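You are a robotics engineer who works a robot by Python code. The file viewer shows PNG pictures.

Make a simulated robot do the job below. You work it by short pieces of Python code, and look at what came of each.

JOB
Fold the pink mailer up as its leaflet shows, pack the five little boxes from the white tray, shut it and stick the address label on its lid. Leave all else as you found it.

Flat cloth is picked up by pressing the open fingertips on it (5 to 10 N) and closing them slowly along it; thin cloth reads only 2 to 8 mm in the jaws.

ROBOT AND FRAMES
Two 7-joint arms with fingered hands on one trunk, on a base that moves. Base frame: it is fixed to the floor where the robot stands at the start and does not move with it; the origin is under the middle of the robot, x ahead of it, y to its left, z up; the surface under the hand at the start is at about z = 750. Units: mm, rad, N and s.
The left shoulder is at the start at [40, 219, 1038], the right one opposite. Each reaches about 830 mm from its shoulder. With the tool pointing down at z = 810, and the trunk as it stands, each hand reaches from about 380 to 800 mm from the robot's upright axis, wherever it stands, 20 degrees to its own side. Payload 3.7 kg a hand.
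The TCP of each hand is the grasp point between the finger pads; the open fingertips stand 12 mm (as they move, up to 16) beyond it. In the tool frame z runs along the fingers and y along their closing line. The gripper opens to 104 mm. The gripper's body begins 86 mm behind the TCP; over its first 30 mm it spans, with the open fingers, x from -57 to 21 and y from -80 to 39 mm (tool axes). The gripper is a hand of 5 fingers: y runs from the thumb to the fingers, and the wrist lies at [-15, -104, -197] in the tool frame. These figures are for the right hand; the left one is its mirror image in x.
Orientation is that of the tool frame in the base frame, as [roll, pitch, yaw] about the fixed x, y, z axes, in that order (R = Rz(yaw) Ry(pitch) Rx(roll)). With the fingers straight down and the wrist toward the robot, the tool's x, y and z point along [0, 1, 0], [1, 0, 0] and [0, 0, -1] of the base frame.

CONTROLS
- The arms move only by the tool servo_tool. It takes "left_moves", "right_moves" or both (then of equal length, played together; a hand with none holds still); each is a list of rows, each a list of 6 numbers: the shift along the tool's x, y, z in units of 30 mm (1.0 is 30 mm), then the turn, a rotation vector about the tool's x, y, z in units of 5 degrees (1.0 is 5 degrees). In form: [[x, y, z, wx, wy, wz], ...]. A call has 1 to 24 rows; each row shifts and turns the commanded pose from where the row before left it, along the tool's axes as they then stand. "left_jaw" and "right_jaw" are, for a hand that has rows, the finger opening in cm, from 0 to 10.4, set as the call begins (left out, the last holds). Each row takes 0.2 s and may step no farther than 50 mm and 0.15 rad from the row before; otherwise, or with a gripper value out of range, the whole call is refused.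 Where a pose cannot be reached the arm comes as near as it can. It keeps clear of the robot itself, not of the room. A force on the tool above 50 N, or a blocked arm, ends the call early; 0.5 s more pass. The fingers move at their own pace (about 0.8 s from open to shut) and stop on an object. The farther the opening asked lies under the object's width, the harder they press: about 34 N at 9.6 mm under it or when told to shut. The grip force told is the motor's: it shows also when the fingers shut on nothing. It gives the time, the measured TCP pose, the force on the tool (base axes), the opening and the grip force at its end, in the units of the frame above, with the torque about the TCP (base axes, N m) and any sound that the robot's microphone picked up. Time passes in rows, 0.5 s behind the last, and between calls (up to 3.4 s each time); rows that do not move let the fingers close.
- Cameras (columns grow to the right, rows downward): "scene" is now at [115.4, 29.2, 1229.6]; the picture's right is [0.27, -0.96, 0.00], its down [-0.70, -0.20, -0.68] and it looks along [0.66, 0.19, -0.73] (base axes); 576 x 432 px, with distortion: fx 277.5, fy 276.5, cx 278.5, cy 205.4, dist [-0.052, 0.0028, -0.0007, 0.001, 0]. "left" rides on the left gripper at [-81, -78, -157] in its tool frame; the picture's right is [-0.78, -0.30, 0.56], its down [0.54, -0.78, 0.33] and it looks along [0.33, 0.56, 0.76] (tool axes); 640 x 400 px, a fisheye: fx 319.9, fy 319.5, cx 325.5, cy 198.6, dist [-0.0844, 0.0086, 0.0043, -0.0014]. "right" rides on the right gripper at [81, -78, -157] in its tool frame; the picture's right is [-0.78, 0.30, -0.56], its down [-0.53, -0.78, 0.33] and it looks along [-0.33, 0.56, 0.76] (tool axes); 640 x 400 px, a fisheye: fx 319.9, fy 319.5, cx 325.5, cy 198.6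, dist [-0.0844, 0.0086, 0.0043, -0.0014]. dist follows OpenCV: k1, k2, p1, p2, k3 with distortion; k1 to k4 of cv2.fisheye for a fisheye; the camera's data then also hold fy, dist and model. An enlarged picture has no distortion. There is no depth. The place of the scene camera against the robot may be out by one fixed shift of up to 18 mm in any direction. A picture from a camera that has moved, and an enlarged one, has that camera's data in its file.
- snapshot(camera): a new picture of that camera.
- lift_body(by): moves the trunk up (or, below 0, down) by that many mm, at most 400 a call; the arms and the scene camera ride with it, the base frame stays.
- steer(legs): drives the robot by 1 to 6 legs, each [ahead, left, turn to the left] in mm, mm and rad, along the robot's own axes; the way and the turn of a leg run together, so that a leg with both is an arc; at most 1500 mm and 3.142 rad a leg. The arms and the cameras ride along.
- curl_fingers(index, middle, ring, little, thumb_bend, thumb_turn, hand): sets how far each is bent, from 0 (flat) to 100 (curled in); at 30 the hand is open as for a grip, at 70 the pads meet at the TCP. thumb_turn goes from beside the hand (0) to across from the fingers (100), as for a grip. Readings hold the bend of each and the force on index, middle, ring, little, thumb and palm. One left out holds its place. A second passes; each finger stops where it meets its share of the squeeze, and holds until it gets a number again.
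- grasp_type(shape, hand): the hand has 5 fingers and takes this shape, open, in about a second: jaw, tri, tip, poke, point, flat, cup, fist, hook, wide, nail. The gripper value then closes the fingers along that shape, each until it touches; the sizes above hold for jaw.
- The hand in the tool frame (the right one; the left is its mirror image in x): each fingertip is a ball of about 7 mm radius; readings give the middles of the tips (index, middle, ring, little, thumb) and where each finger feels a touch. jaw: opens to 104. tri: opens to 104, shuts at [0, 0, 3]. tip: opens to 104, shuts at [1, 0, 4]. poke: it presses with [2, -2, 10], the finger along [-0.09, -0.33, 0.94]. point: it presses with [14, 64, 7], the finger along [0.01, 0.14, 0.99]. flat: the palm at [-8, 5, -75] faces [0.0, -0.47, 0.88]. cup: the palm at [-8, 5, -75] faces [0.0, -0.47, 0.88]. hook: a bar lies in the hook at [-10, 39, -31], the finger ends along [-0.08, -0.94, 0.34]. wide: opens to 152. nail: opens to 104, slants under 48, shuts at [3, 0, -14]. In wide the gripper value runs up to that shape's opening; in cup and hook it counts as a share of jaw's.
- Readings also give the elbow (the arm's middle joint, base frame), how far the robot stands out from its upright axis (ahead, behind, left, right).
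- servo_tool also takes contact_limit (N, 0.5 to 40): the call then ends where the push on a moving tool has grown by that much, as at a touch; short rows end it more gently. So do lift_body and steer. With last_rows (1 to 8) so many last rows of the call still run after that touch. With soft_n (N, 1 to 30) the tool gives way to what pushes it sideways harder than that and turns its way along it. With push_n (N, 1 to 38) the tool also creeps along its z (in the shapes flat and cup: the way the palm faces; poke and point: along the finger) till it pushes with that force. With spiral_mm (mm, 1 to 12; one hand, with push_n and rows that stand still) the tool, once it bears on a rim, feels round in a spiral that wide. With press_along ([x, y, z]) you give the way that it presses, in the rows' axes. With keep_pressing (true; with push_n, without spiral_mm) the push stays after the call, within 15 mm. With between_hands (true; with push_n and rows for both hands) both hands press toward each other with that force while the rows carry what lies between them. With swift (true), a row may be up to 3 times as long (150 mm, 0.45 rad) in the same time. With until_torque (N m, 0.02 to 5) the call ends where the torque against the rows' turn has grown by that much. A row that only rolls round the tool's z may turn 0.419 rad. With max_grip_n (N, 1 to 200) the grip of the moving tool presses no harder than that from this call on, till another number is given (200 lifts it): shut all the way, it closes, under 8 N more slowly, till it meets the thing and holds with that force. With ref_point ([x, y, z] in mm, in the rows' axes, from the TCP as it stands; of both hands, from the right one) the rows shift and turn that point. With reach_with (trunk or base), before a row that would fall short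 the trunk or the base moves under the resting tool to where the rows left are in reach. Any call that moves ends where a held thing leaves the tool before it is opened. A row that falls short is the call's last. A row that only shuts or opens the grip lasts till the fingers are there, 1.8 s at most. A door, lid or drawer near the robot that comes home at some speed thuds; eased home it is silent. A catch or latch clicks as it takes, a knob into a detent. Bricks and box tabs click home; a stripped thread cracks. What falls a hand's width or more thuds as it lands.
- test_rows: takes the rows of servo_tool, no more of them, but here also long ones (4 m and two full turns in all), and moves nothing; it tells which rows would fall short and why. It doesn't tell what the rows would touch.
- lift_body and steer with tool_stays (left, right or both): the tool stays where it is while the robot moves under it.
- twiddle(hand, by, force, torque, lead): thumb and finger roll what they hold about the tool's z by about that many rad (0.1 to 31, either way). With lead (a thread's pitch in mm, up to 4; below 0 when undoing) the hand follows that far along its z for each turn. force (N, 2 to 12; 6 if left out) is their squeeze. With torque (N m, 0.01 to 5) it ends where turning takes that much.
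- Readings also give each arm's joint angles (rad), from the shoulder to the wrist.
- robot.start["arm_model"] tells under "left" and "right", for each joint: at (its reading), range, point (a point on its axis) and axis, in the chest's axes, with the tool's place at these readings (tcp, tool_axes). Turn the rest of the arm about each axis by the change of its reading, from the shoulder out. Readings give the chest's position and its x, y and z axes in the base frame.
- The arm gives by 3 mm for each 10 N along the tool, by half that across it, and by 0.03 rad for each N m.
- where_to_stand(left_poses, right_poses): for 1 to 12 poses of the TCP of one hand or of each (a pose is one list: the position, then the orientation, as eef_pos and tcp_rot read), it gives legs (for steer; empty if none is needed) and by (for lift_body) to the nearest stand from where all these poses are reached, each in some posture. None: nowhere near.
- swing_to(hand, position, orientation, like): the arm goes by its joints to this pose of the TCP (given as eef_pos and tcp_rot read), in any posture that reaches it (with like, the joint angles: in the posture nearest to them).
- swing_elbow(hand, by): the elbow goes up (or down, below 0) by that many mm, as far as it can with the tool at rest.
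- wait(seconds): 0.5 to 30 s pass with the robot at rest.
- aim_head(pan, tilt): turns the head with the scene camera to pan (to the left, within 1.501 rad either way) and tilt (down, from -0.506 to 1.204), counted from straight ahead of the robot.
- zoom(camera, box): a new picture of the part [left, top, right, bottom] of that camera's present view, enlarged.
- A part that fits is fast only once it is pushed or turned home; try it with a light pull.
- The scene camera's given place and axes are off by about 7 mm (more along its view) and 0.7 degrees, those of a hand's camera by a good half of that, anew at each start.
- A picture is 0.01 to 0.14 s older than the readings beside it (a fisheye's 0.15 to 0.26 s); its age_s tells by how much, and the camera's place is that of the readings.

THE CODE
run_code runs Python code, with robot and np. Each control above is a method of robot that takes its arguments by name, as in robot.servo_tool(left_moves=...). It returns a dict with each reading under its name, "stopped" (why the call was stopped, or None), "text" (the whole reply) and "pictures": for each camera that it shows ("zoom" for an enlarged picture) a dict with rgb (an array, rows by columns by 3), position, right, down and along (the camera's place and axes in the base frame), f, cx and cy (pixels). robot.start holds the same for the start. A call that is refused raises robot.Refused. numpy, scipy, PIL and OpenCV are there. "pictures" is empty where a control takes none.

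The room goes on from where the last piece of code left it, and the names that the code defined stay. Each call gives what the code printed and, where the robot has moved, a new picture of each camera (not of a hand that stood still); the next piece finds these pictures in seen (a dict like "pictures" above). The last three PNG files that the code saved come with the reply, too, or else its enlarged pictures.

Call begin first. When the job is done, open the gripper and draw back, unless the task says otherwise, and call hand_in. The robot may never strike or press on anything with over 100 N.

Request:
begin()

```text
The code runs in /workdir/runs/start0.
time: 0.0
left_eef_pos: [378.8, 364.1, 974.8]
left_tcp_rot: [-3.139, 0.002, 1.571]
left_contact_force: [0.3, 0.0, -0.1]
left_wrist_torque: [-0.01, 0.02, 0.03]
left_width: 103.6
left_finger_force: 0.0
left_shape: jaw
left_bend: [30.0, 30.0, 30.0, 30.0, 30.0, 97.0]
left_finger forces: [0.0, 0.0, 0.1, 0.0, 0.0, 0.0]
left_fingertips: [[-5.7, 58.0, 3.4], [10.6, 59.0, 4.1], [28.2, 59.8, -0.3], [43.0, 57.0, -18.8], [0.5, -59.2, 1.6]]
left_joint angles: [0.681, 1.463, -0.089, 2.201, 1.45, -1.59, 0.635]
left_elbow: [76.0, 533.3, 1022.0]
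right_eef_pos: [517.4, 17.1, 1040.6]
right_tcp_rot: [-3.141, 0.002, 1.57]
right_contact_force: [0.8, 0.1, 0.0]
right_wrist_torque: [0.01, 0.0, 0.02]
right_width: 103.3
right_finger_force: 0.1
right_shape: jaw
right_bend: [30.0, 30.0, 30.0, 30.0, 30.0, 97.0]
right_finger forces: [0.1, 0.1, 0.0, 0.0, 0.0, 0.0]
right_fingertips: [[6.7, 58.1, 2.7], [-10.6, 58.4, 3.5], [-28.2, 59.0, -0.4], [-42.5, 57.6, -19.1], [-1.1, -58.5, 2.1]]
right_joint angles: [1.791, 0.182, -1.196, 1.492, -2.023, 1.803, -1.963]
right_elbow: [344.6, -255.6, 1112.1]
trunk travel left (down, up): [-275.0, 196.0]
robot x, y, heading: [2.8, 2.0, 0.001]
stands out: [593.0, 409.0, 606.0, 326.0]
chest position: [1.2, 1.7, 1037.8]
chest axes: [[1.0, 0.0, -0.0012], [0.0, 1.0, -0.0019], [0.0012, 0.0019, 1.0]]
head pan, tilt: [0.279, 0.817]
at 0 s; pictures: scene, right, left
```

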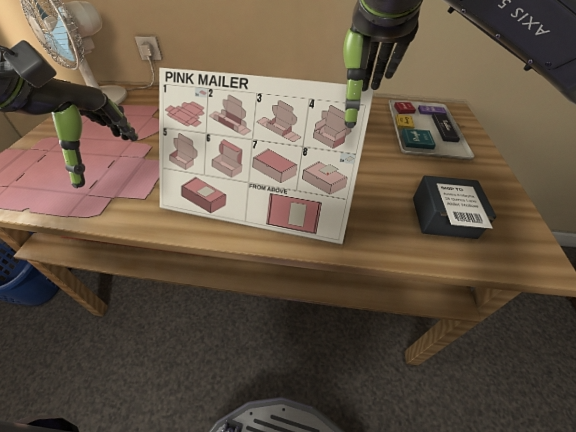

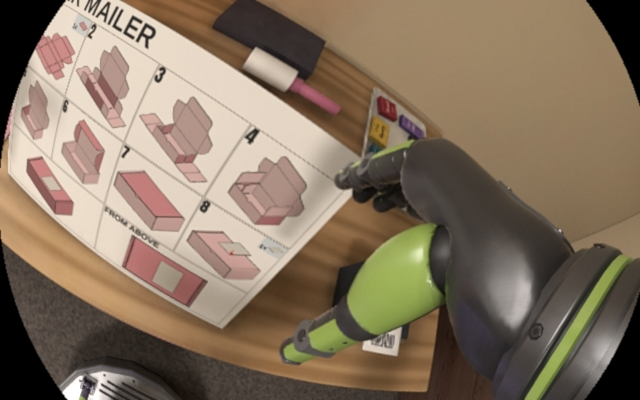

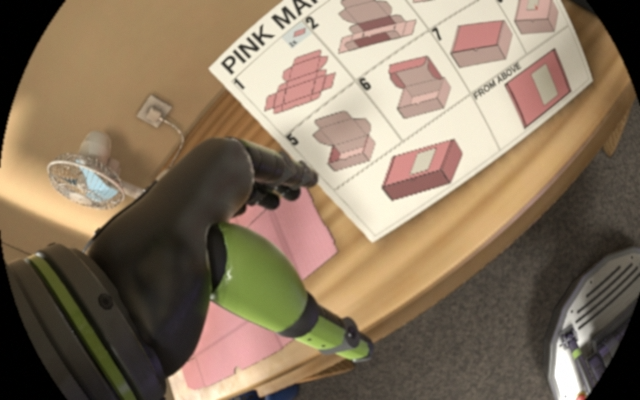

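```python
from PIL import Image
def save(p,name):
    Image.fromarray(p['rgb']).save(name)
r=robot.zoom(camera='scene',box=[155,60,265,150]); save(r['pictures']['zoom'],'a.png'); print(r['text'])
r=robot.zoom(camera='scene',box=[250,75,370,165]); save(r['pictures']['zoom'],'b.png')
r=robot.zoom(camera='scene',box=[150,60,380,250]); save(r['pictures']['zoom'],'c.png')
print(robot.start.keys())
print(robot.start['arm_model'])
```

```text
4.63 times; it has an f, cx and cy of its own
dict_keys(['stopped', 'text', 'time', 'left_eef_pos', 'left_tcp_rot', 'left_contact_force', 'left_wrist_torque', 'left_width', 'left_finger_force', 'left_shape', 'left_bend', 'left_finger forces', 'left_fingertips', 'left_joint angles', 'left_elbow', 'right_eef_pos', 'right_tcp_rot', 'right_contact_force', 'right_wrist_torque', 'right_width', 'right_finger_force', 'right_shape', 'right_bend', 'right_finger forces', 'right_fingertips', 'right_joint angles', 'right_elbow', 'trunk travel left (down, up)', 'robot x, y, heading', 'stands out', 'chest position', 'chest axes', 'head pan, tilt', 'pictures', 'arm_model'])
{'left': {'at': [0.67981, 1.46189, -0.08971, 2.20121, 1.44967, -1.59052, 0.6353], 'range': [[-1.15192, 2.96706], [-0.40143, 2.56563], [-2.56563, 2.56563], [0.03491, 2.51327], [-2.86234, 2.86234], [-2.00713, 2.00713], [-3.00197, 3.00197]], 'point': [[38.8, 148.7, 0.9], [38.8, 217.2, 1.0], [45.3, 311.8, -6.8], [77.1, 532.3, -14.0], [147.1, 492.5, 38.0], [272.5, 374.1, 137.4], [305.7, 374.2, 93.6]], 'axis': [[0.0, -1.0, -0.0019], [0.777, -0.0012, 0.6296], [-0.0685, -0.9942, 0.0826], [0.5538, -0.1068, -0.8258], [-0.63, 0.5947, -0.4994], [-0.4735, -0.8039, -0.36], [-0.603, -0.0021, 0.7978]], 'slides': [False, False, False, False, False, False, False], 'tcp': [377.2, 359.6, -59.7], 'tool_axes':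 [[0.0, 1.0, 0.0027], [1.0, 0.0, 0.0015], [0.0015, 0.0027, -1.0]]}, 'right': {'at': [1.79123, 0.18169, -1.19642, 1.49261, -2.02266, 1.80345, -1.96367], 'range': [[-1.15192, 2.96706], [-0.40143, 2.56563], [-2.56563, 2.56563], [0.03491, 2.51327], [-2.86234, 2.86234], [-2.00713, 2.00713], [-3.00197, 3.00197]], 'point': [[38.8, -152.6, 0.3], [38.8, -221.1, 0.2], [130.1, -238.3, 20.7], [344.8, -260.3, 76.6], [378.7, -181.2, 118.8], [410.2, -2.5, 200.6], [443.4, -2.3, 156.7]], 'axis': [[0.0, -1.0, -0.0019], [0.2197, 0.0018, -0.9756], [0.9595, -0.1812, 0.2158], [-0.269, -0.3614, 0.8928], [0.1584, 0.8977, 0.4111], [-0.7372, 0.3845, -0.5556], [0.6026, 0.0023, -0.798]], 'slides': [False, False, False, False, False, False, False], 'tcp': [514.9, 13.1, 3.5], 'tool_axes': [[0.0, 1.0, 0.0029], [1.0, 0.0, 0.001], [0.001, 0.0029, -1.0]]}}
at 0 s; pictures: a.png, b.png, c.png
```

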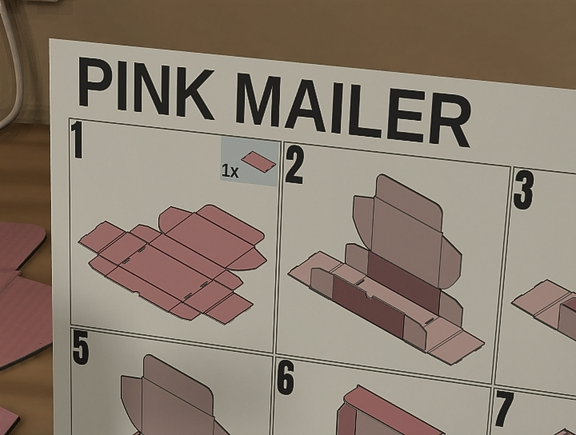

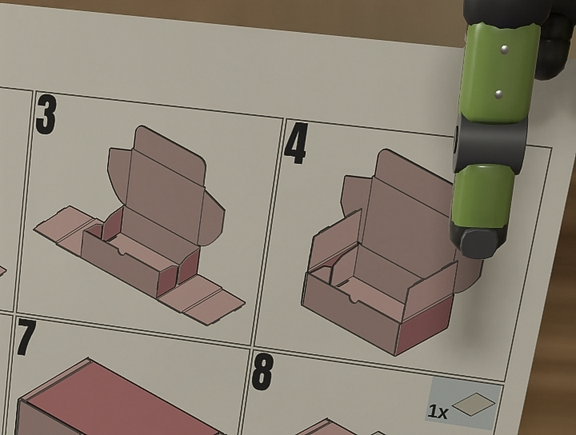

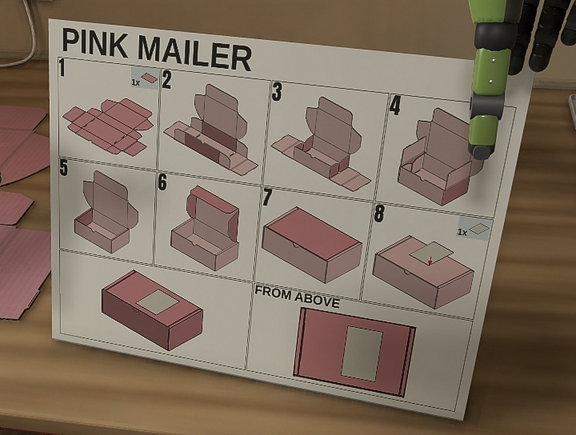

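```python
def zz(cam,box,name):
    r=robot.zoom(camera=cam,box=box); p=r['pictures']['zoom']; save(p,name); return p
def montage(ps,name,cols=2):
    ims=[p['rgb'] if isinstance(p,dict) else p for p in ps]
    h=max(i.shape[0] for i in ims); w=max(i.shape[1] for i in ims)
    rows=(len(ims)+cols-1)//cols
    M=np.zeros((h*rows,w*cols,3),np.uint8)
    for k,i in enumerate(ims):
        M[(k//cols)*h:(k//cols)*h+i.shape[0],(k%cols)*w:(k%cols)*w+i.shape[1]]=i
    Image.fromarray(M).save(name)
def Z(cam,box):
    return robot.zoom(camera=cam,box=[int(b) for b in box])['pictures']['zoom']
ps=[Z('scene',b) for b in [[155,82,215,130],[200,86,260,138],[250,90,312,144],[300,96,364,152]]]
montage(ps,'a.png')
ps=[Z('scene',b) for b in [[155,126,215,174],[200,130,260,180],[245,138,307,188],[295,146,359,196]]]
montage(ps,'b.png')
ps=[Z('scene',b) for b in [[165,168,245,225],[245,180,345,240],[380,90,480,165],[405,165,505,245]]]
montage(ps,'c.png')
```

```text
at 0 s; pictures: a.png, b.png, c.png
```

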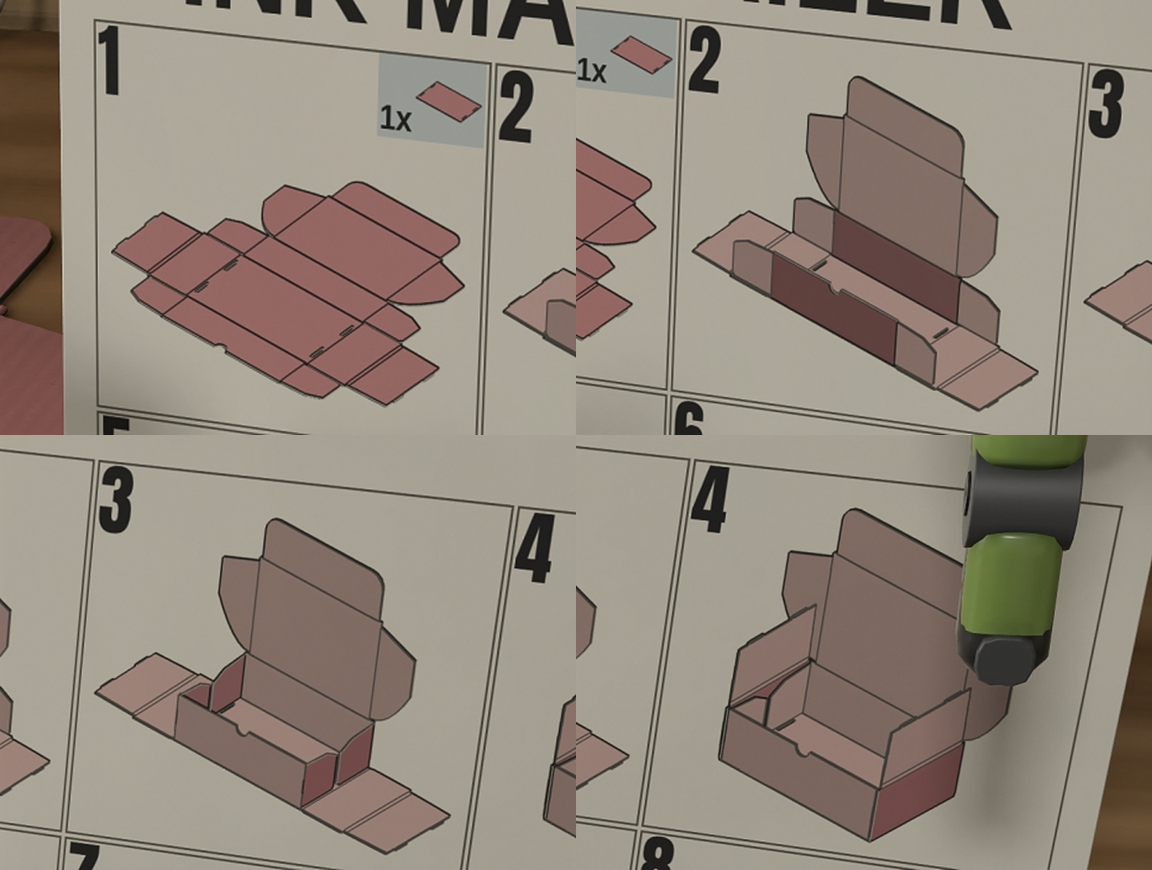

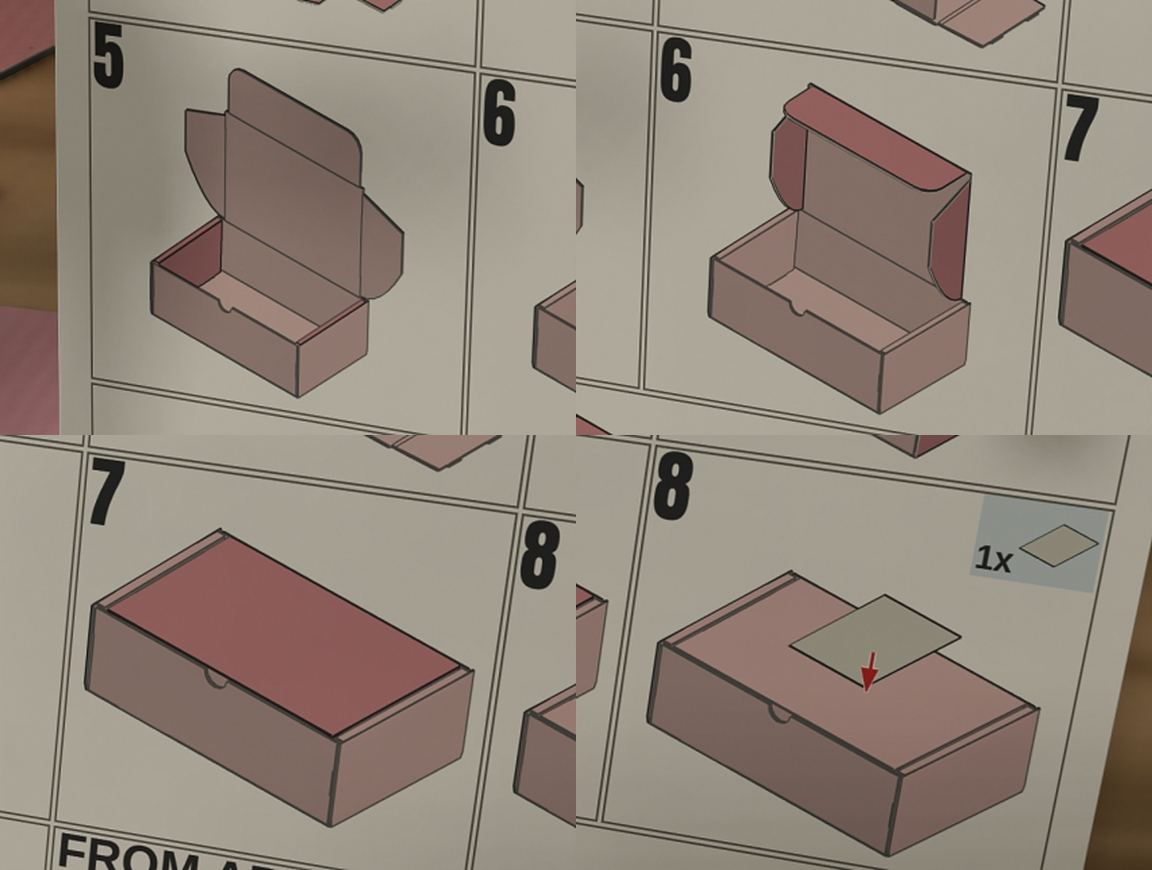

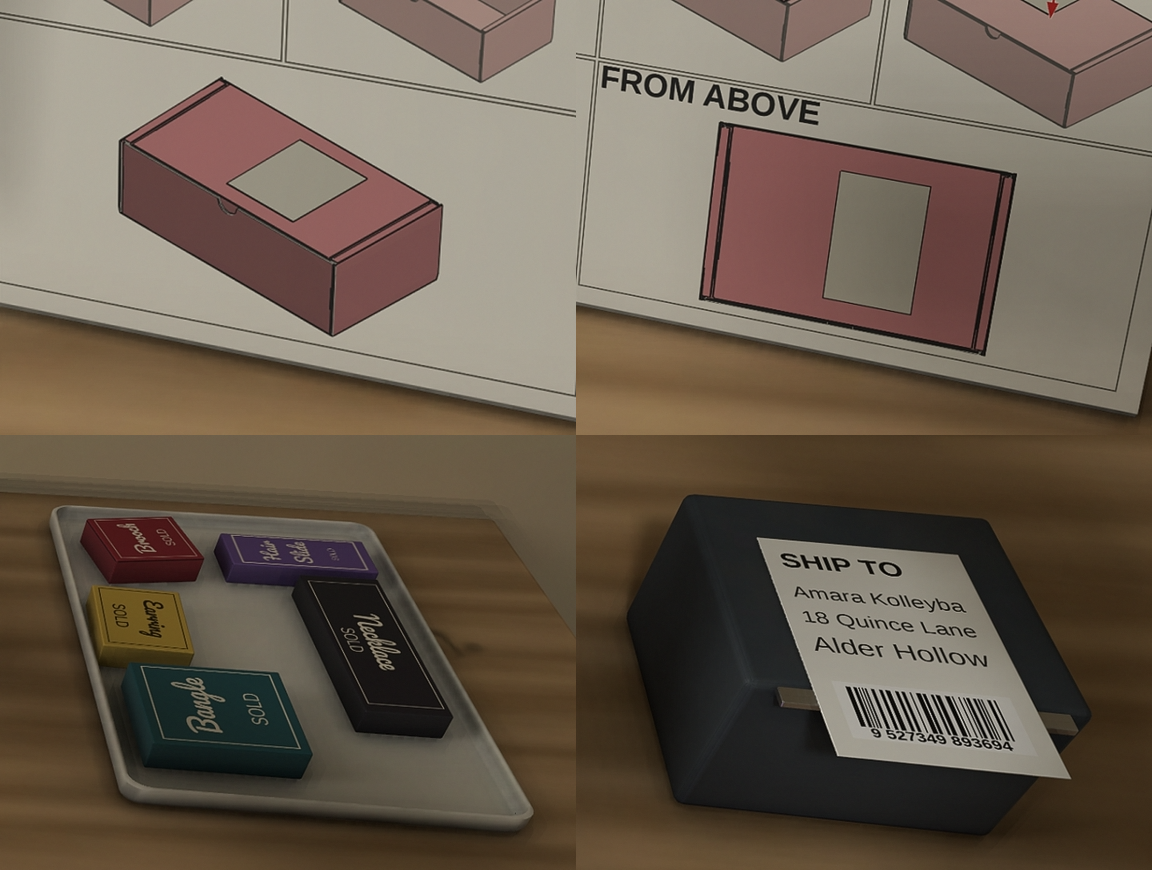

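```python
import cv2
from scipy.spatial.transform import Rotation as Ro
np.set_printoptions(precision=1,suppress=True,linewidth=160)
r=robot.aim_head(pan=0.85,tilt=0.8)
print(r['text'])
p=robot.snapshot(camera='scene')
print(p['text']); 
q=p['pictures']['scene']; print({k:v for k,v in q.items() if k!='rgb'})
q=robot.snapshot(camera='left')['pictures']['left']; print({k:v for k,v in q.items() if k!='rgb'})
q=Z('left',[0,0,320,200]); print({k:v for k,v in q.items() if k!='rgb'}, q['rgb'].shape)
```

```text
time: 1.4
left_eef_pos: [378.8, 364.2, 974.8]
left_tcp_rot: [-3.138, 0.002, 1.571]
left_contact_force: [0.1, -0.8, -0.1]
left_wrist_torque: [0.0, 0.03, 0.01]
left_width: 103.6
left_finger_force: 0.1
left_shape: jaw
left_bend: [30.0, 30.0, 30.0, 30.0, 30.0, 97.0]
left_finger forces: [0.0, 0.0, 0.1, 0.1, 0.1, 0.0]
left_fingertips: [[-5.7, 58.0, 3.4], [10.6, 59.0, 4.1], [28.2, 59.8, -0.3], [43.0, 57.0, -18.8], [0.5, -59.2, 1.6]]
left_joint angles: [0.681, 1.461, -0.091, 2.199, 1.45, -1.592, 0.635]
left_elbow: [77.4, 534.0, 1021.5]
right_eef_pos: [517.8, 16.9, 1040.5]
right_tcp_rot: [-3.141, 0.002, 1.57]
right_contact_force: [0.9, -0.5, -0.5]
right_wrist_torque: [0.0, 0.02, 0.01]
right_width: 103.3
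right_finger_force: 0.0
right_shape: jaw
right_bend: [30.0, 30.0, 30.0, 30.0, 30.0, 97.0]
right_finger forces: [0.0, 0.0, 0.0, 0.1, 0.1, 0.1]
right_fingertips: [[6.7, 58.1, 2.7], [-10.6, 58.4, 3.5], [-28.2, 59.0, -0.4], [-42.5, 57.6, -19.1], [-1.1, -58.5, 2.1]]
right_joint angles: [1.791, 0.182, -1.197, 1.491, -2.023, 1.803, -1.965]
right_elbow: [344.6, -255.6, 1112.1]
trunk travel left (down, up): [-275.0, 196.0]
robot x, y, heading: [2.8, 2.0, 0.001]
stands out: [594.0, 409.0, 606.0, 326.0]
chest position: [1.2, 1.7, 1037.8]
chest axes: [[1.0, 0.0, -0.0011], [0.0, 1.0, -0.0019], [0.0011, 0.0019, 1.0]]
head pan, tilt: [0.848, 0.799]
taken
{'position': array([  86.8,   76.5, 1231.2]), 'right': array([ 0.8, -0.7,  0. ]), 'down': array([-0.5, -0.5, -0.7]), 'along': array([ 0.5,  0.5, -0.7]), 'f': 277.5, 'cx': 278.5, 'cy': 205.4, 'fy': 276.5, 'dist': array([-0.1,  0. , -0. ,  0. ,  0. ]), 'model': 'radial', 'age_s': 0.036}
{'position': array([ 303. ,  281.1, 1132.6]), 'right': array([-0.3, -0.8, -0.6]), 'down': array([-0.8,  0.5, -0.3]), 'along': array([ 0.6,  0.3, -0.8]), 'f': 319.9, 'cx': 325.5, 'cy': 198.6, 'fy': 319.5, 'dist': array([-0.1,  0. ,  0. , -0. ]), 'model': 'fisheye', 'age_s': 0.195}
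{'position': array([ 303. ,  281.1, 1132.6]), 'right': array([-0.3, -0.8, -0.6]), 'down': array([-0.8,  0.5, -0.3]), 'along': array([ 0.6,  0.3, -0.8]), 'f': 297.2, 'cx': 637.2, 'cy': 637.2, 'age_s': 0.195} (640, 640, 3)
at 1 s; pictures: scene, 020_zoom.png
```

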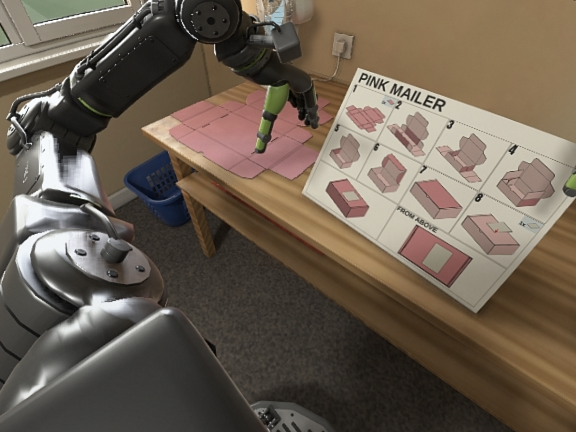

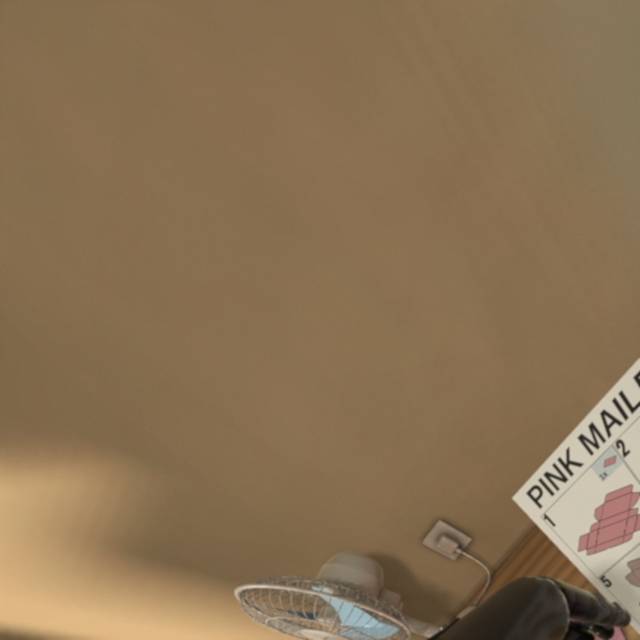

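```python
np.set_printoptions(precision=3,suppress=True,linewidth=160)
def ray(p,u,v):
    K=np.array([[p['f'],0,p['cx']],[0,p.get('fy',p['f']),p['cy']],[0,0,1.]])
    pt=np.array([[[u,v]]],float)
    if p.get('model')=='fisheye':
        x=cv2.fisheye.undistortPoints(pt,K,np.array(p['dist'],float)[:4])[0,0]
    elif 'dist' in p:
        x=cv2.undistortPoints(pt,K,np.array(p['dist'],float))[0,0]
    else:
        x=np.array([(u-p['cx'])/p['f'],(v-p['cy'])/p.get('fy',p['f'])])
    d=x[0]*np.array(p['right'])+x[1]*np.array(p['down'])+np.array(p['along'])
    return np.array(p['position'],float),d/np.linalg.norm(d)
def onz(p,u,v,z=750):
    o,d=ray(p,u,v); return o+d*(z-o[2])/d[2]
def proj(p,X):
    X=np.atleast_2d(np.array(X,float))
    Rm=np.array([p['right'],p['down'],p['along']])
    c=(X-np.array(p['position']))@Rm.T
    K=np.array([[p['f'],0,p['cx']],[0,p.get('fy',p['f']),p['cy']],[0,0,1.]])
    if p.get('model')=='fisheye':
        return cv2.fisheye.projectPoints(c[:,None,:],np.zeros(3),np.zeros(3),K,np.array(p['dist'],float)[:4])[0][:,0]
    return cv2.projectPoints(c,np.zeros(3),np.zeros(3),K,np.array(p.get('dist',np.zeros(5)),float))[0][:,0]
def tri(obs):
    A=np.zeros((3,3));b=np.zeros(3)
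    rs=[ray(*o) for o in obs]
    for o,d in rs:
        M=np.eye(3)-np.outer(d,d);A+=M;b+=M@o
    X=np.linalg.solve(A,b)
    return X,[round(float(np.linalg.norm(np.cross(X-o,d))),1) for o,d in rs]
s0=robot.start['pictures']['scene']; s1=seen['scene']
l0=robot.start['pictures']['left']; r0=robot.start['pictures']['right']
print('table fl corner',onz(s1,141,129))
print('table front',onz(s1,400,282),onz(s0,575,293),onz(s0,0,222))
print('table back r',onz(s0,466,98))
print('leaflet bottom',onz(s0,160,207),onz(s0,343,244))
print('leaflet TL',tri([(s0,160,68),(l0,209,68)]))
print('leaflet BL',tri([(s0,160,207),(l0,373,241)]))
print('leaflet BR',tri([(s0,343,244),(l0,593,82),(r0,221,328)]))
print('tray',onz(s0,389,102),onz(s0,443,105),onz(s0,473,157),onz(s0,401,153))
print('disp',onz(s0,421,229),onz(s0,476,239))
for uv in [(169,133),(247,178),(330,100),(207,100),(291,180)]: print(onz(s1,*uv))
p=Z('scene',[130,60,350,220]); save(p,'a.png')
```

```text
table fl corner [ 284.092 1001.646  750.   ]
table front [433.868 116.774 750.   ] [ 480.911 -460.328  750.   ] [312.509 770.398 750.   ]
table back r [1303.98  -393.841  750.   ]
leaflet bottom [464.178 421.141 750.   ] [477.312  -9.012 750.   ]
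leaflet TL (array([ 556.215,  379.293, 1041.203]), [0.7, 0.7])
leaflet BL (array([457.669, 400.132, 772.524]), [9.6, 9.6])
leaflet BR (array([471.877, -12.339, 763.068]), [5.5, 2.4, 3.8])
tray [1169.759  -98.178  750.   ] [1209.936 -295.428  750.   ] [ 890.835 -341.23   750.   ] [ 847.743 -133.89   750.   ]
disp [ 565.038 -172.043  750.   ] [ 568.8   -289.235  750.   ]
[343.993 912.039 750.   ]
[399.067 557.847 750.   ]
[920.974 721.376 750.   ]
[ 563.992 1038.494  750.   ]
[481.623 474.147 750.   ]
at 1 s; pictures: a.png
```

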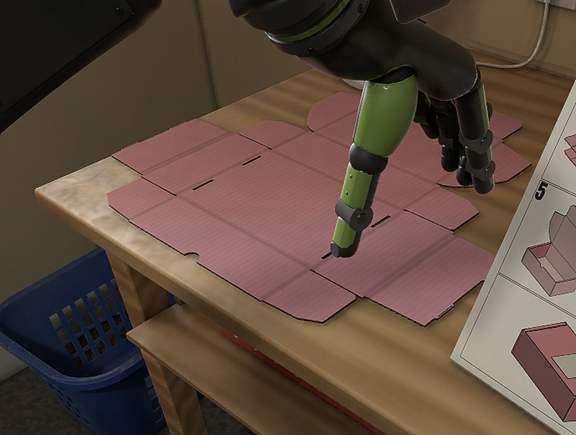

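```python
print('leaflet TR',tri([(s0,373,91),(r0,361,158)]))
print('leaflet TL',tri([(s0,160,68),(l0,209,68),(s1,357,68)]))
print('leaflet BR',tri([(s0,343,244),(l0,593,82),(r0,221,328),(s1,477,312)]))
print('leaflet BL',tri([(s0,160,207),(l0,373,241),(s1,303,193)]))
ps=[]
for pan,tilt in [(1.5,0.9),(1.2,0.4),(-1.2,0.8),(0,1.2)]:
    robot.aim_head(pan=pan,tilt=tilt); ps.append(robot.snapshot(camera='scene')['pictures']['scene'])
montage(ps,'a.png')
```

```text
leaflet TR (array([ 631.576,   -1.202, 1011.583]), [0.8, 0.8])
leaflet TL (array([ 550.994,  378.461, 1043.704]), [3.0, 1.1, 4.0])
leaflet BR (array([471.56 , -11.099, 764.924]), [5.4, 1.9, 4.6, 2.1])
leaflet BL (array([457.927, 402.555, 769.31 ]), [8.0, 11.3, 3.4])
at 9 s; pictures: scene, a.png
```

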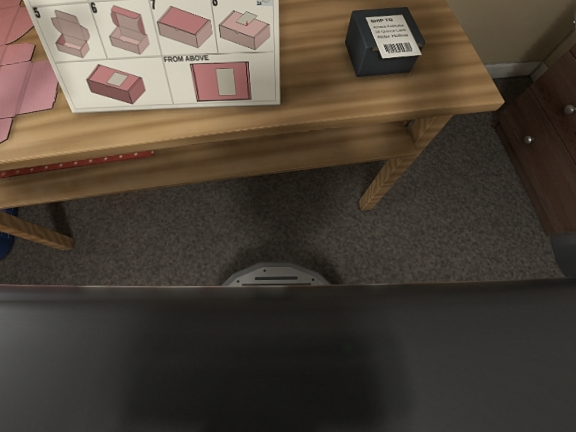

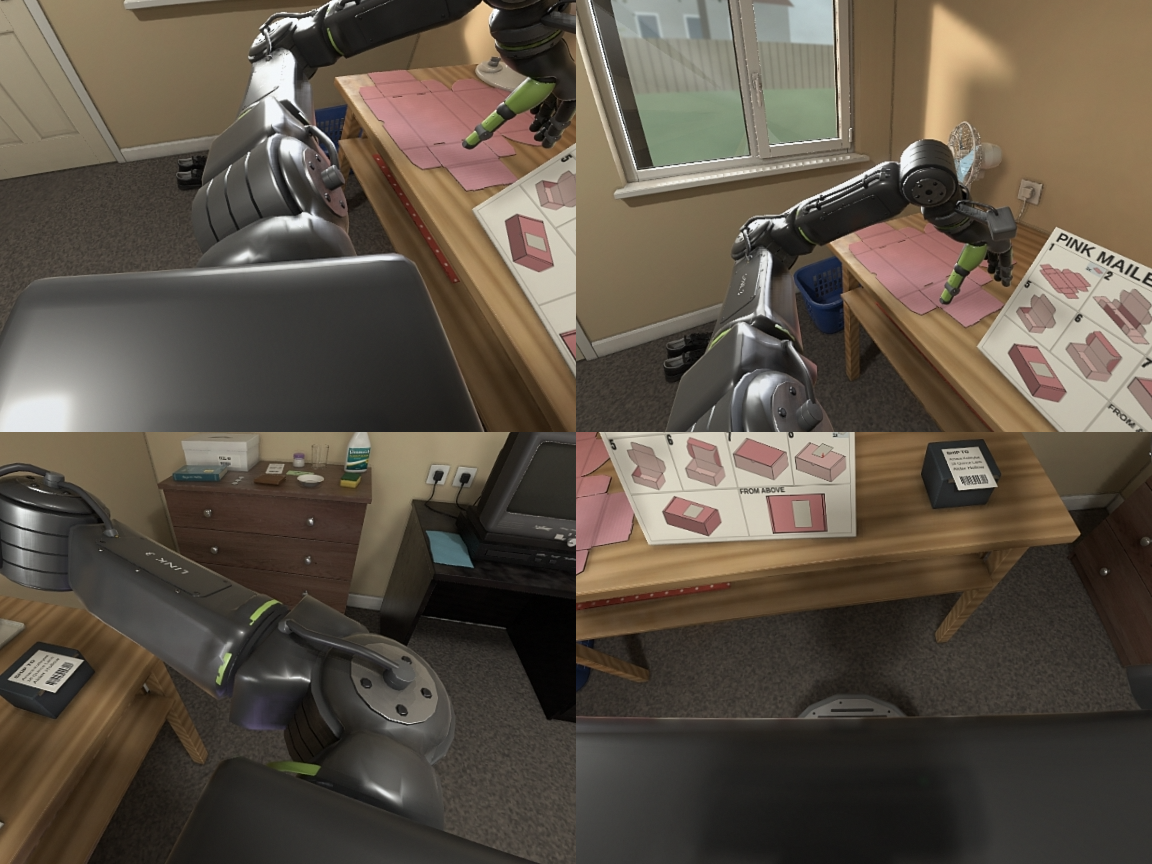

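```python
print('wall base',onz(ps[0],124,161,0),onz(ps[0],215,148,0),'shoes',onz(ps[0],178,187,0),onz(ps[1],90,380,0),'basket',onz(ps[1],250,332,0),'leg',onz(ps[1],275,380,0), onz(ps[3],366,211,0),onz(ps[3],68,250,0))
print('base front',onz(ps[3],278,263,250))
print('table edge',[onz(ps[3],*uv) for uv in [(0,165),(250,132),(503,104)]],[onz(ps[0],*uv) for uv in [(335,78),(420,205),(540,400),(476,63)]])
S={}
def upd(r):
    for k,v in r.items():
        if k not in('pictures','text'): S[k]=v
    return r
def pose(h):
    return np.array(S[h+'_eef_pos'],float),Ro.from_euler('xyz',S[h+'_tcp_rot']).as_matrix()
def brief(r=None,hands=('left','right')):
    if r is not None and r.get('stopped'): print('STOPPED:',r['stopped'])
    if r is not None:
        for l in r['text'].split('\n'):
            if not any(l.startswith(k) for k in('left_','right_','time','trunk','robot x','stands','chest','head')): print('  >',l)
    for h in hands:
        print(h[0].upper(),np.round(S[h+'_eef_pos'],1),np.round(S[h+'_tcp_rot'],3),'F',S[h+'_contact_force'],'T',S[h+'_wrist_torque'],'w',S[h+'_width'],'g',S[h+'_finger_force'],'ff',S[h+'_finger forces'])
r=upd(robot.lift_body(by=150)); brief(r); print(S['chest position'])
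```

```text
wall base [-890.03  1497.949    0.   ] [-296.913 1578.314    0.   ] shoes [-493.062 1237.072    0.   ] [-480.371 1220.187    0.   ] basket [ 328.214 1240.204    0.   ] leg [359.157 919.694   0.   ] [ 522.076 -404.676    0.   ] [334.699 946.406   0.   ]
base front [242.913   1.814 250.   ]
table edge [array([344.84 , 544.899, 750.   ]), array([413.122,  56.033, 750.   ]), array([ 490.678, -474.817,  750.   ])] [array([ 288.804, 1012.317,  750.   ]), array([363.145, 443.164, 750.   ]), array([408.365,  74.12 , 750.   ]), array([ 869.425, 1114.381,  750.   ])]
L [ 379.8  363.3 1125.9] [-3.138  0.002  1.571] F [-0.1, -0.3, -0.3] T [-0.02, 0.02, 0.02] w 103.6 g 0.0 ff [0.0, 0.1, 0.0, 0.1, 0.0, 0.0]
R [ 516.2   17.1 1188.8] [-3.141  0.002  1.57 ] F [-0.5, 0.7, -0.5] T [0.01, -0.01, -0.01] w 103.3 g 0.1 ff [0.0, 0.0, 0.0, 0.1, 0.1, 0.0]
[2.0, 2.2, 1187.1]
at 11 s; pictures: scene, right, left
```

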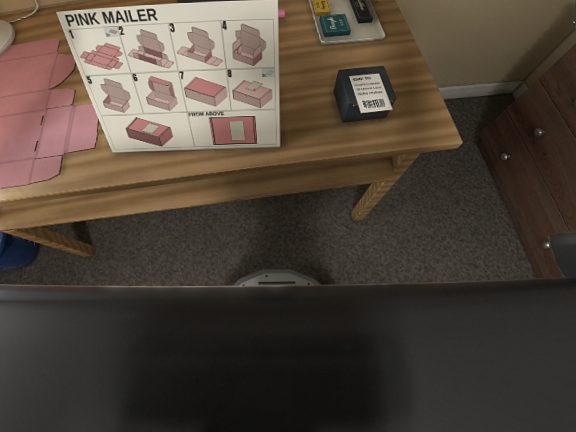

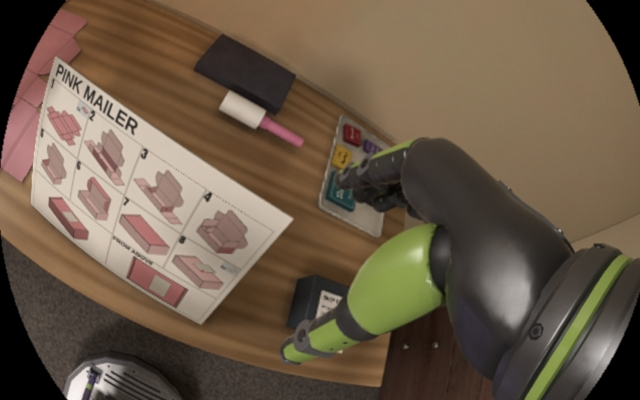

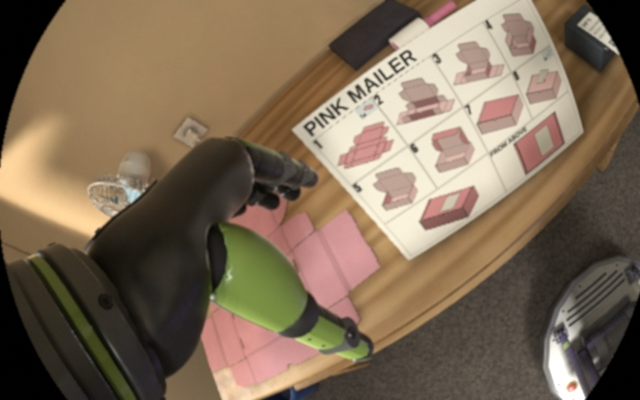

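```python
r=upd(robot.steer(legs=[[0,0,0.136],[0,700,0]])); brief(r); print(S['robot x, y, heading'],S['stands out'])
r=upd(robot.aim_head(pan=0,tilt=0.9))
```

```text
L [ 229.2 1098.5 1125.2] [-3.14   0.004  1.71 ] F [-0.6, -0.3, -0.5] T [-0.01, 0.03, 0.0] w 103.7 g 0.1 ff [0.0, 0.1, 0.0, 0.1, 0.0, 0.0]
R [ 414.5  776.3 1189.7] [-3.139  0.004  1.71 ] F [-1.0, 0.7, -0.5] T [-0.01, -0.02, 0.02] w 103.3 g 0.0 ff [0.0, 0.1, 0.0, 0.0, 0.1, 0.0]
[-96.0, 684.9, 0.136] [594.0, 326.0, 609.0, 325.0]
at 17 s; pictures: scene, right, left
```

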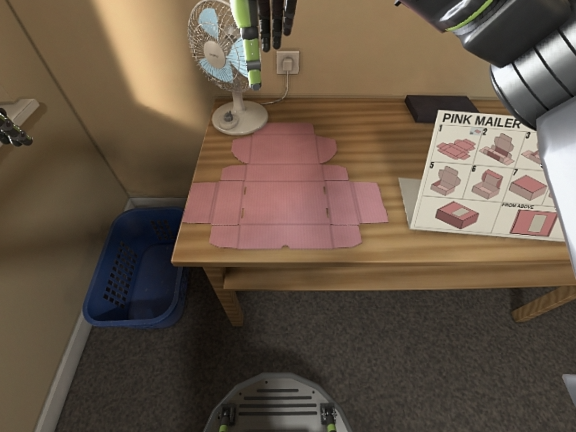

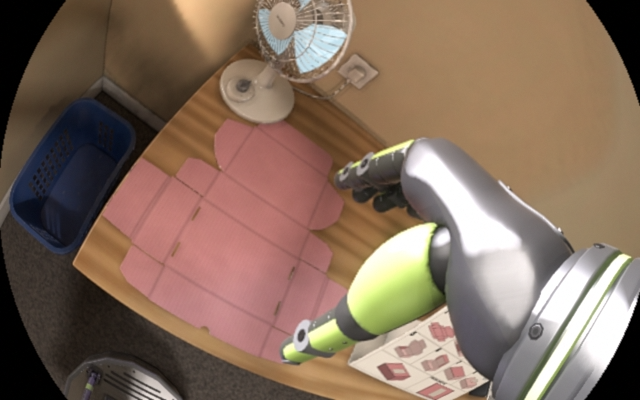

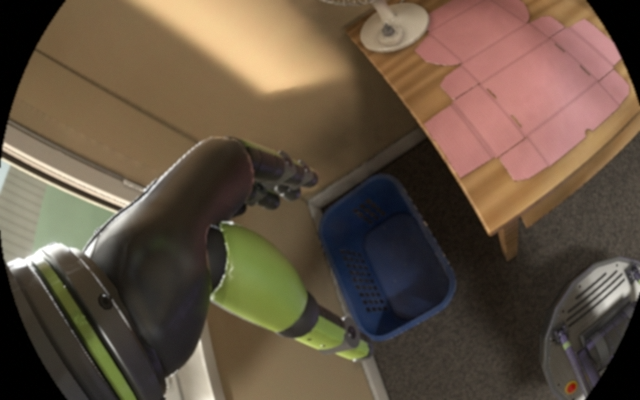

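```python
TH=0.136
Rw=Ro.from_euler('z',TH).as_matrix()   # work frame -> base
O=np.array([-96.,685.,0.])
def W2B(X): return np.array(X,float)@Rw.T+O
def B2W(X): return (np.array(X,float)-O)@Rw
def ortho(p,xr,yr,z=752,s=2.0,grid=50):
    xs=np.arange(xr[1],xr[0],-1/s); ys=np.arange(yr[1],yr[0],-1/s)
    Y,X=np.meshgrid(ys,xs)
    P=W2B(np.stack([X.ravel(),Y.ravel(),np.full(X.size,z)],1))
    uv=proj(p,P).reshape(X.shape+(2,)).astype(np.float32)
    im=cv2.remap(p['rgb'],uv[...,0],uv[...,1],cv2.INTER_CUBIC)
    if grid:
        for x in range(int(np.ceil(xr[0]/grid))*grid,int(xr[1])+1,grid):
            v=int((xr[1]-x)*s); cv2.line(im,(0,v),(12,v),(0,255,255),1); cv2.putText(im,str(x),(14,v+4),0,0.4,(0,255,255),1)
        for y in range(int(np.ceil(yr[0]/grid))*grid,int(yr[1])+1,grid):
            u=int((yr[1]-y)*s); cv2.line(im,(u,0),(u,12),(0,255,255),1); cv2.putText(im,str(y),(u-12,24),0,0.4,(0,255,255),1)
    return im
pz=Z('scene',[170,105,400,275]); save(pz,'a.png')
Image.fromarray(ortho(pz,(380,950),(-330,350),s=1.6)).save('b.png')
pr=Z('right',[90,100,370,380])
Image.fromarray(ortho(pr,(380,950),(-330,350),s=1.6)).save('c.png')
```

```text
at 17 s; pictures: a.png, b.png, c.png
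```

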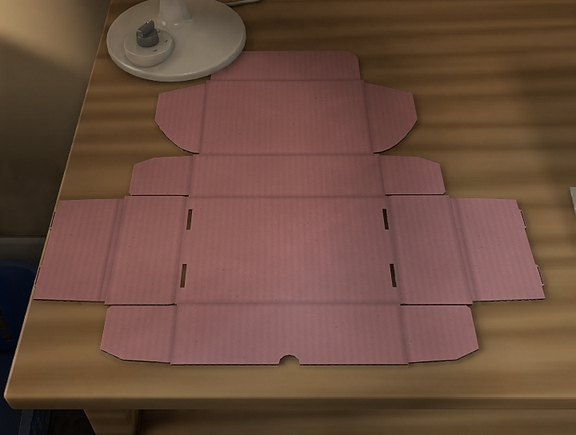

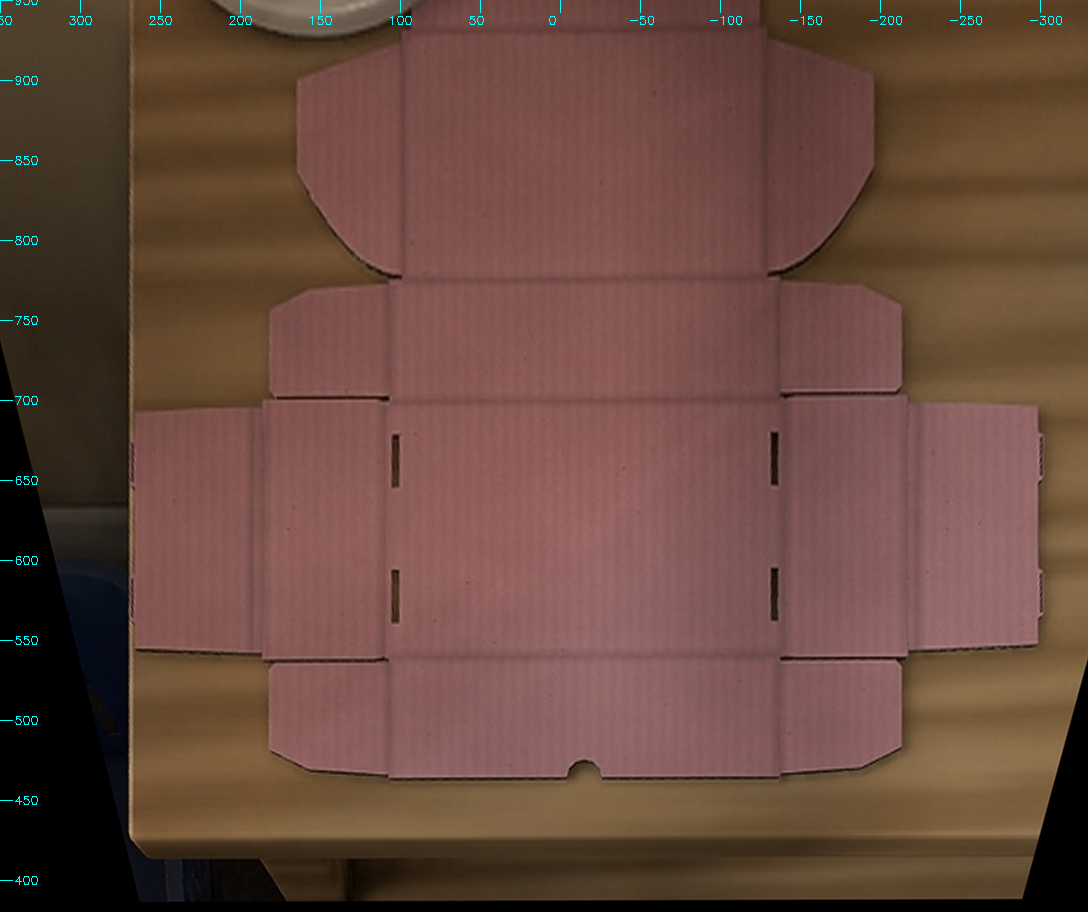

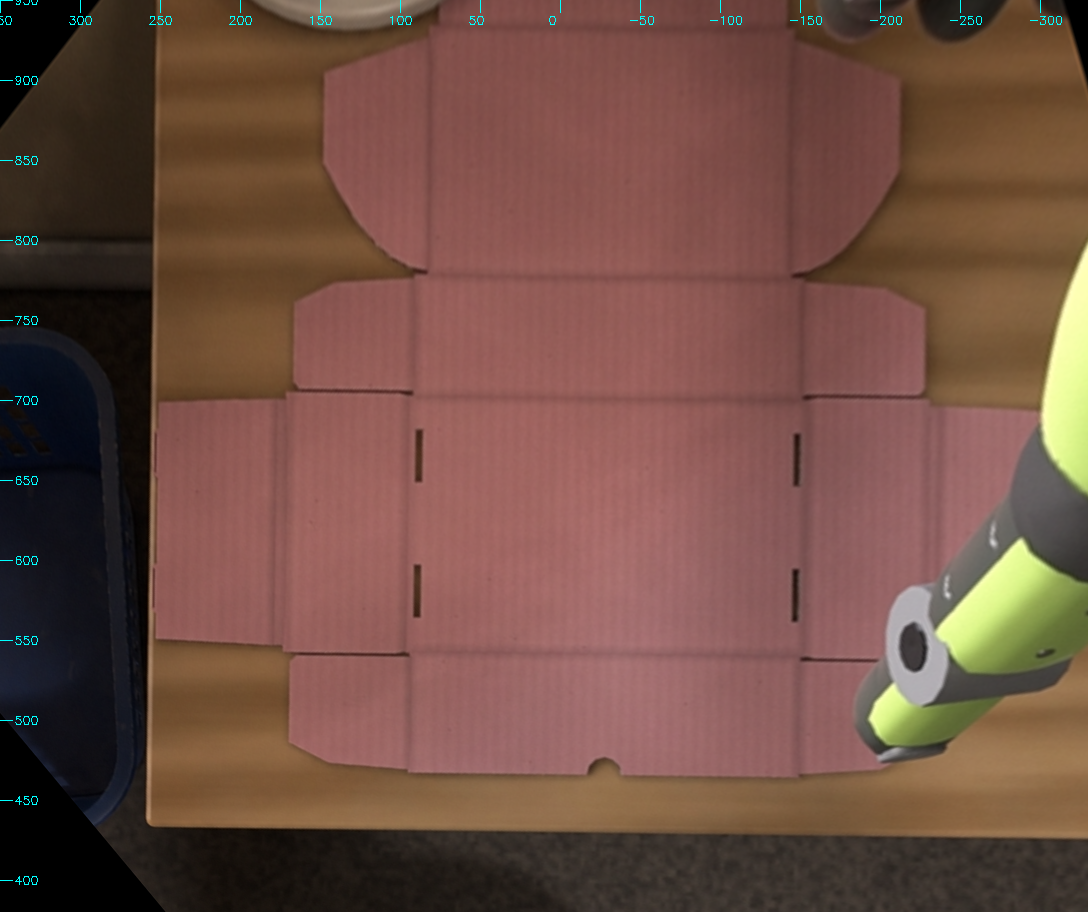

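```python
R0=np.array([[0,1,0],[1,0,0],[0,0,-1.]]).T
def rot(ax,deg): return Ro.from_euler(ax,deg,degrees=True).as_matrix()
def wp(h):
    p,R=pose(h); return B2W(p),Rw.T@R
def mkrows(start,pts,counts):
    rows=[];p0,Ra=start
    for (p1,Rb),n in zip(pts,counts):
        p1=np.array(p1,float); rv=Ro.from_matrix(Ra.T@Rb).as_rotvec()
        pp,Rp=p0,Ra
        for i in range(1,n+1):
            pn=p0+(p1-p0)*i/n; Rn=Ra@Ro.from_rotvec(rv*i/n).as_matrix()
            rows.append(list(Rp.T@(pn-pp)/30)+list(Ro.from_matrix(Rp.T@Rn).as_rotvec()/np.radians(5)))
            pp,Rp=pn,Rn
        p0,Ra=p1,Rb
    return [[float(v) for v in r] for r in rows]
def need(start,pts,step,astep):
    out=[];p0,Ra=start
    for p1,Rb in pts:
        d=np.linalg.norm(np.array(p1)-p0); a=np.linalg.norm(Ro.from_matrix(Ra.T@Rb).as_rotvec())
        out.append(max(1,int(np.ceil(d/step-1e-6)),int(np.ceil(a/astep-1e-6)))); p0,Ra=np.array(p1,float),Rb
    return out
def norm_pts(h,t):
    if isinstance(t,tuple): t=[t]
    out=[];p,R=wp(h)
    for a,b in t:
        p=p if a is None else np.array(a,float); R=R if b is None else b; out.append((p,R))
    return out
def plan(L=None,R=None,step=30,astep=0.12):
    T={h:norm_pts(h,t) for h,t in(('left',L),('right',R)) if t is not None}
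    cs=[need(wp(h),t,step,astep) for h,t in T.items()]
    c=[max(x) for x in zip(*cs)]
    return {h:mkrows(wp(h),t,c) for h,t in T.items()}
def tips(h):
    p,R=wp(h); return np.array(S[h+'_fingertips'])@R.T+p
def wb(r=None,hands=('left','right')):
    if r is not None:
        if r.get('stopped'): print('STOPPED:',r['stopped'])
        for l in r['text'].split('\n'):
            if not any(l.startswith(k) for k in('left_','right_','time','trunk','robot x','stands','chest','head')): print('  >',l)
    for h in hands:
        p,R=wp(h)
        print(h[0].upper(),np.round(p,1),'z',np.round(R[:,2],2),'y',np.round(R[:,1],2),'F',np.round(np.array(S[h+'_contact_force'])@Rw,1),'w',S[h+'_width'],'ff',S[h+'_finger forces'])
def mv(L=None,R=None,step=30,astep=0.12,quiet=False,hold=0,**kw):
    rows=plan(L,R,step,astep)
    for h in rows: rows[h]+= [[0.]*6]*hold
    n=len(next(iter(rows.values())))
    for i in range(0,n,24):
        a={h+'_moves':v[i:i+24] for h,v in rows.items()}
        r=upd(robot.servo_tool(**a,**kw))
        if r.get('stopped'): break
    if not quiet or r.get('stopped'): wb(r,tuple(rows))
    return r
def test(L=None,R=None):
    rows=plan(L,R,step=2000,astep=3)
    r=robot.test_rows(**{h+'_moves':v for h,v in rows.items()}); print(r['text']); return r
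def snap(c): return robot.snapshot(camera=c)['pictures'][c]
wb()
montage([Z('scene',[205,95,285,155]),Z('scene',[175,170,255,230]),Z('scene',[320,170,400,230]),Z('scene',[380,160,480,235])],'a.png')
save(Z('right',[200,50,330,180]),'b.png')
```

```text
L [ 378.8  364.9 1125.2] z [-0. -0. -1.] y [ 1.  0. -0.] F [-0.2  0.2 -0.7] w 103.7 ff [0.0, 0.0, 0.0, 0.0, 0.0, 0.0]
R [ 516.8   19.5 1188.8] z [-0. -0. -1.] y [ 1.  0. -0.] F [-0.3 -0.7  0.2] w 103.3 ff [0.0, 0.0, 0.1, 0.0, 0.0, 0.0]
at 17 s; pictures: a.png, b.png
```

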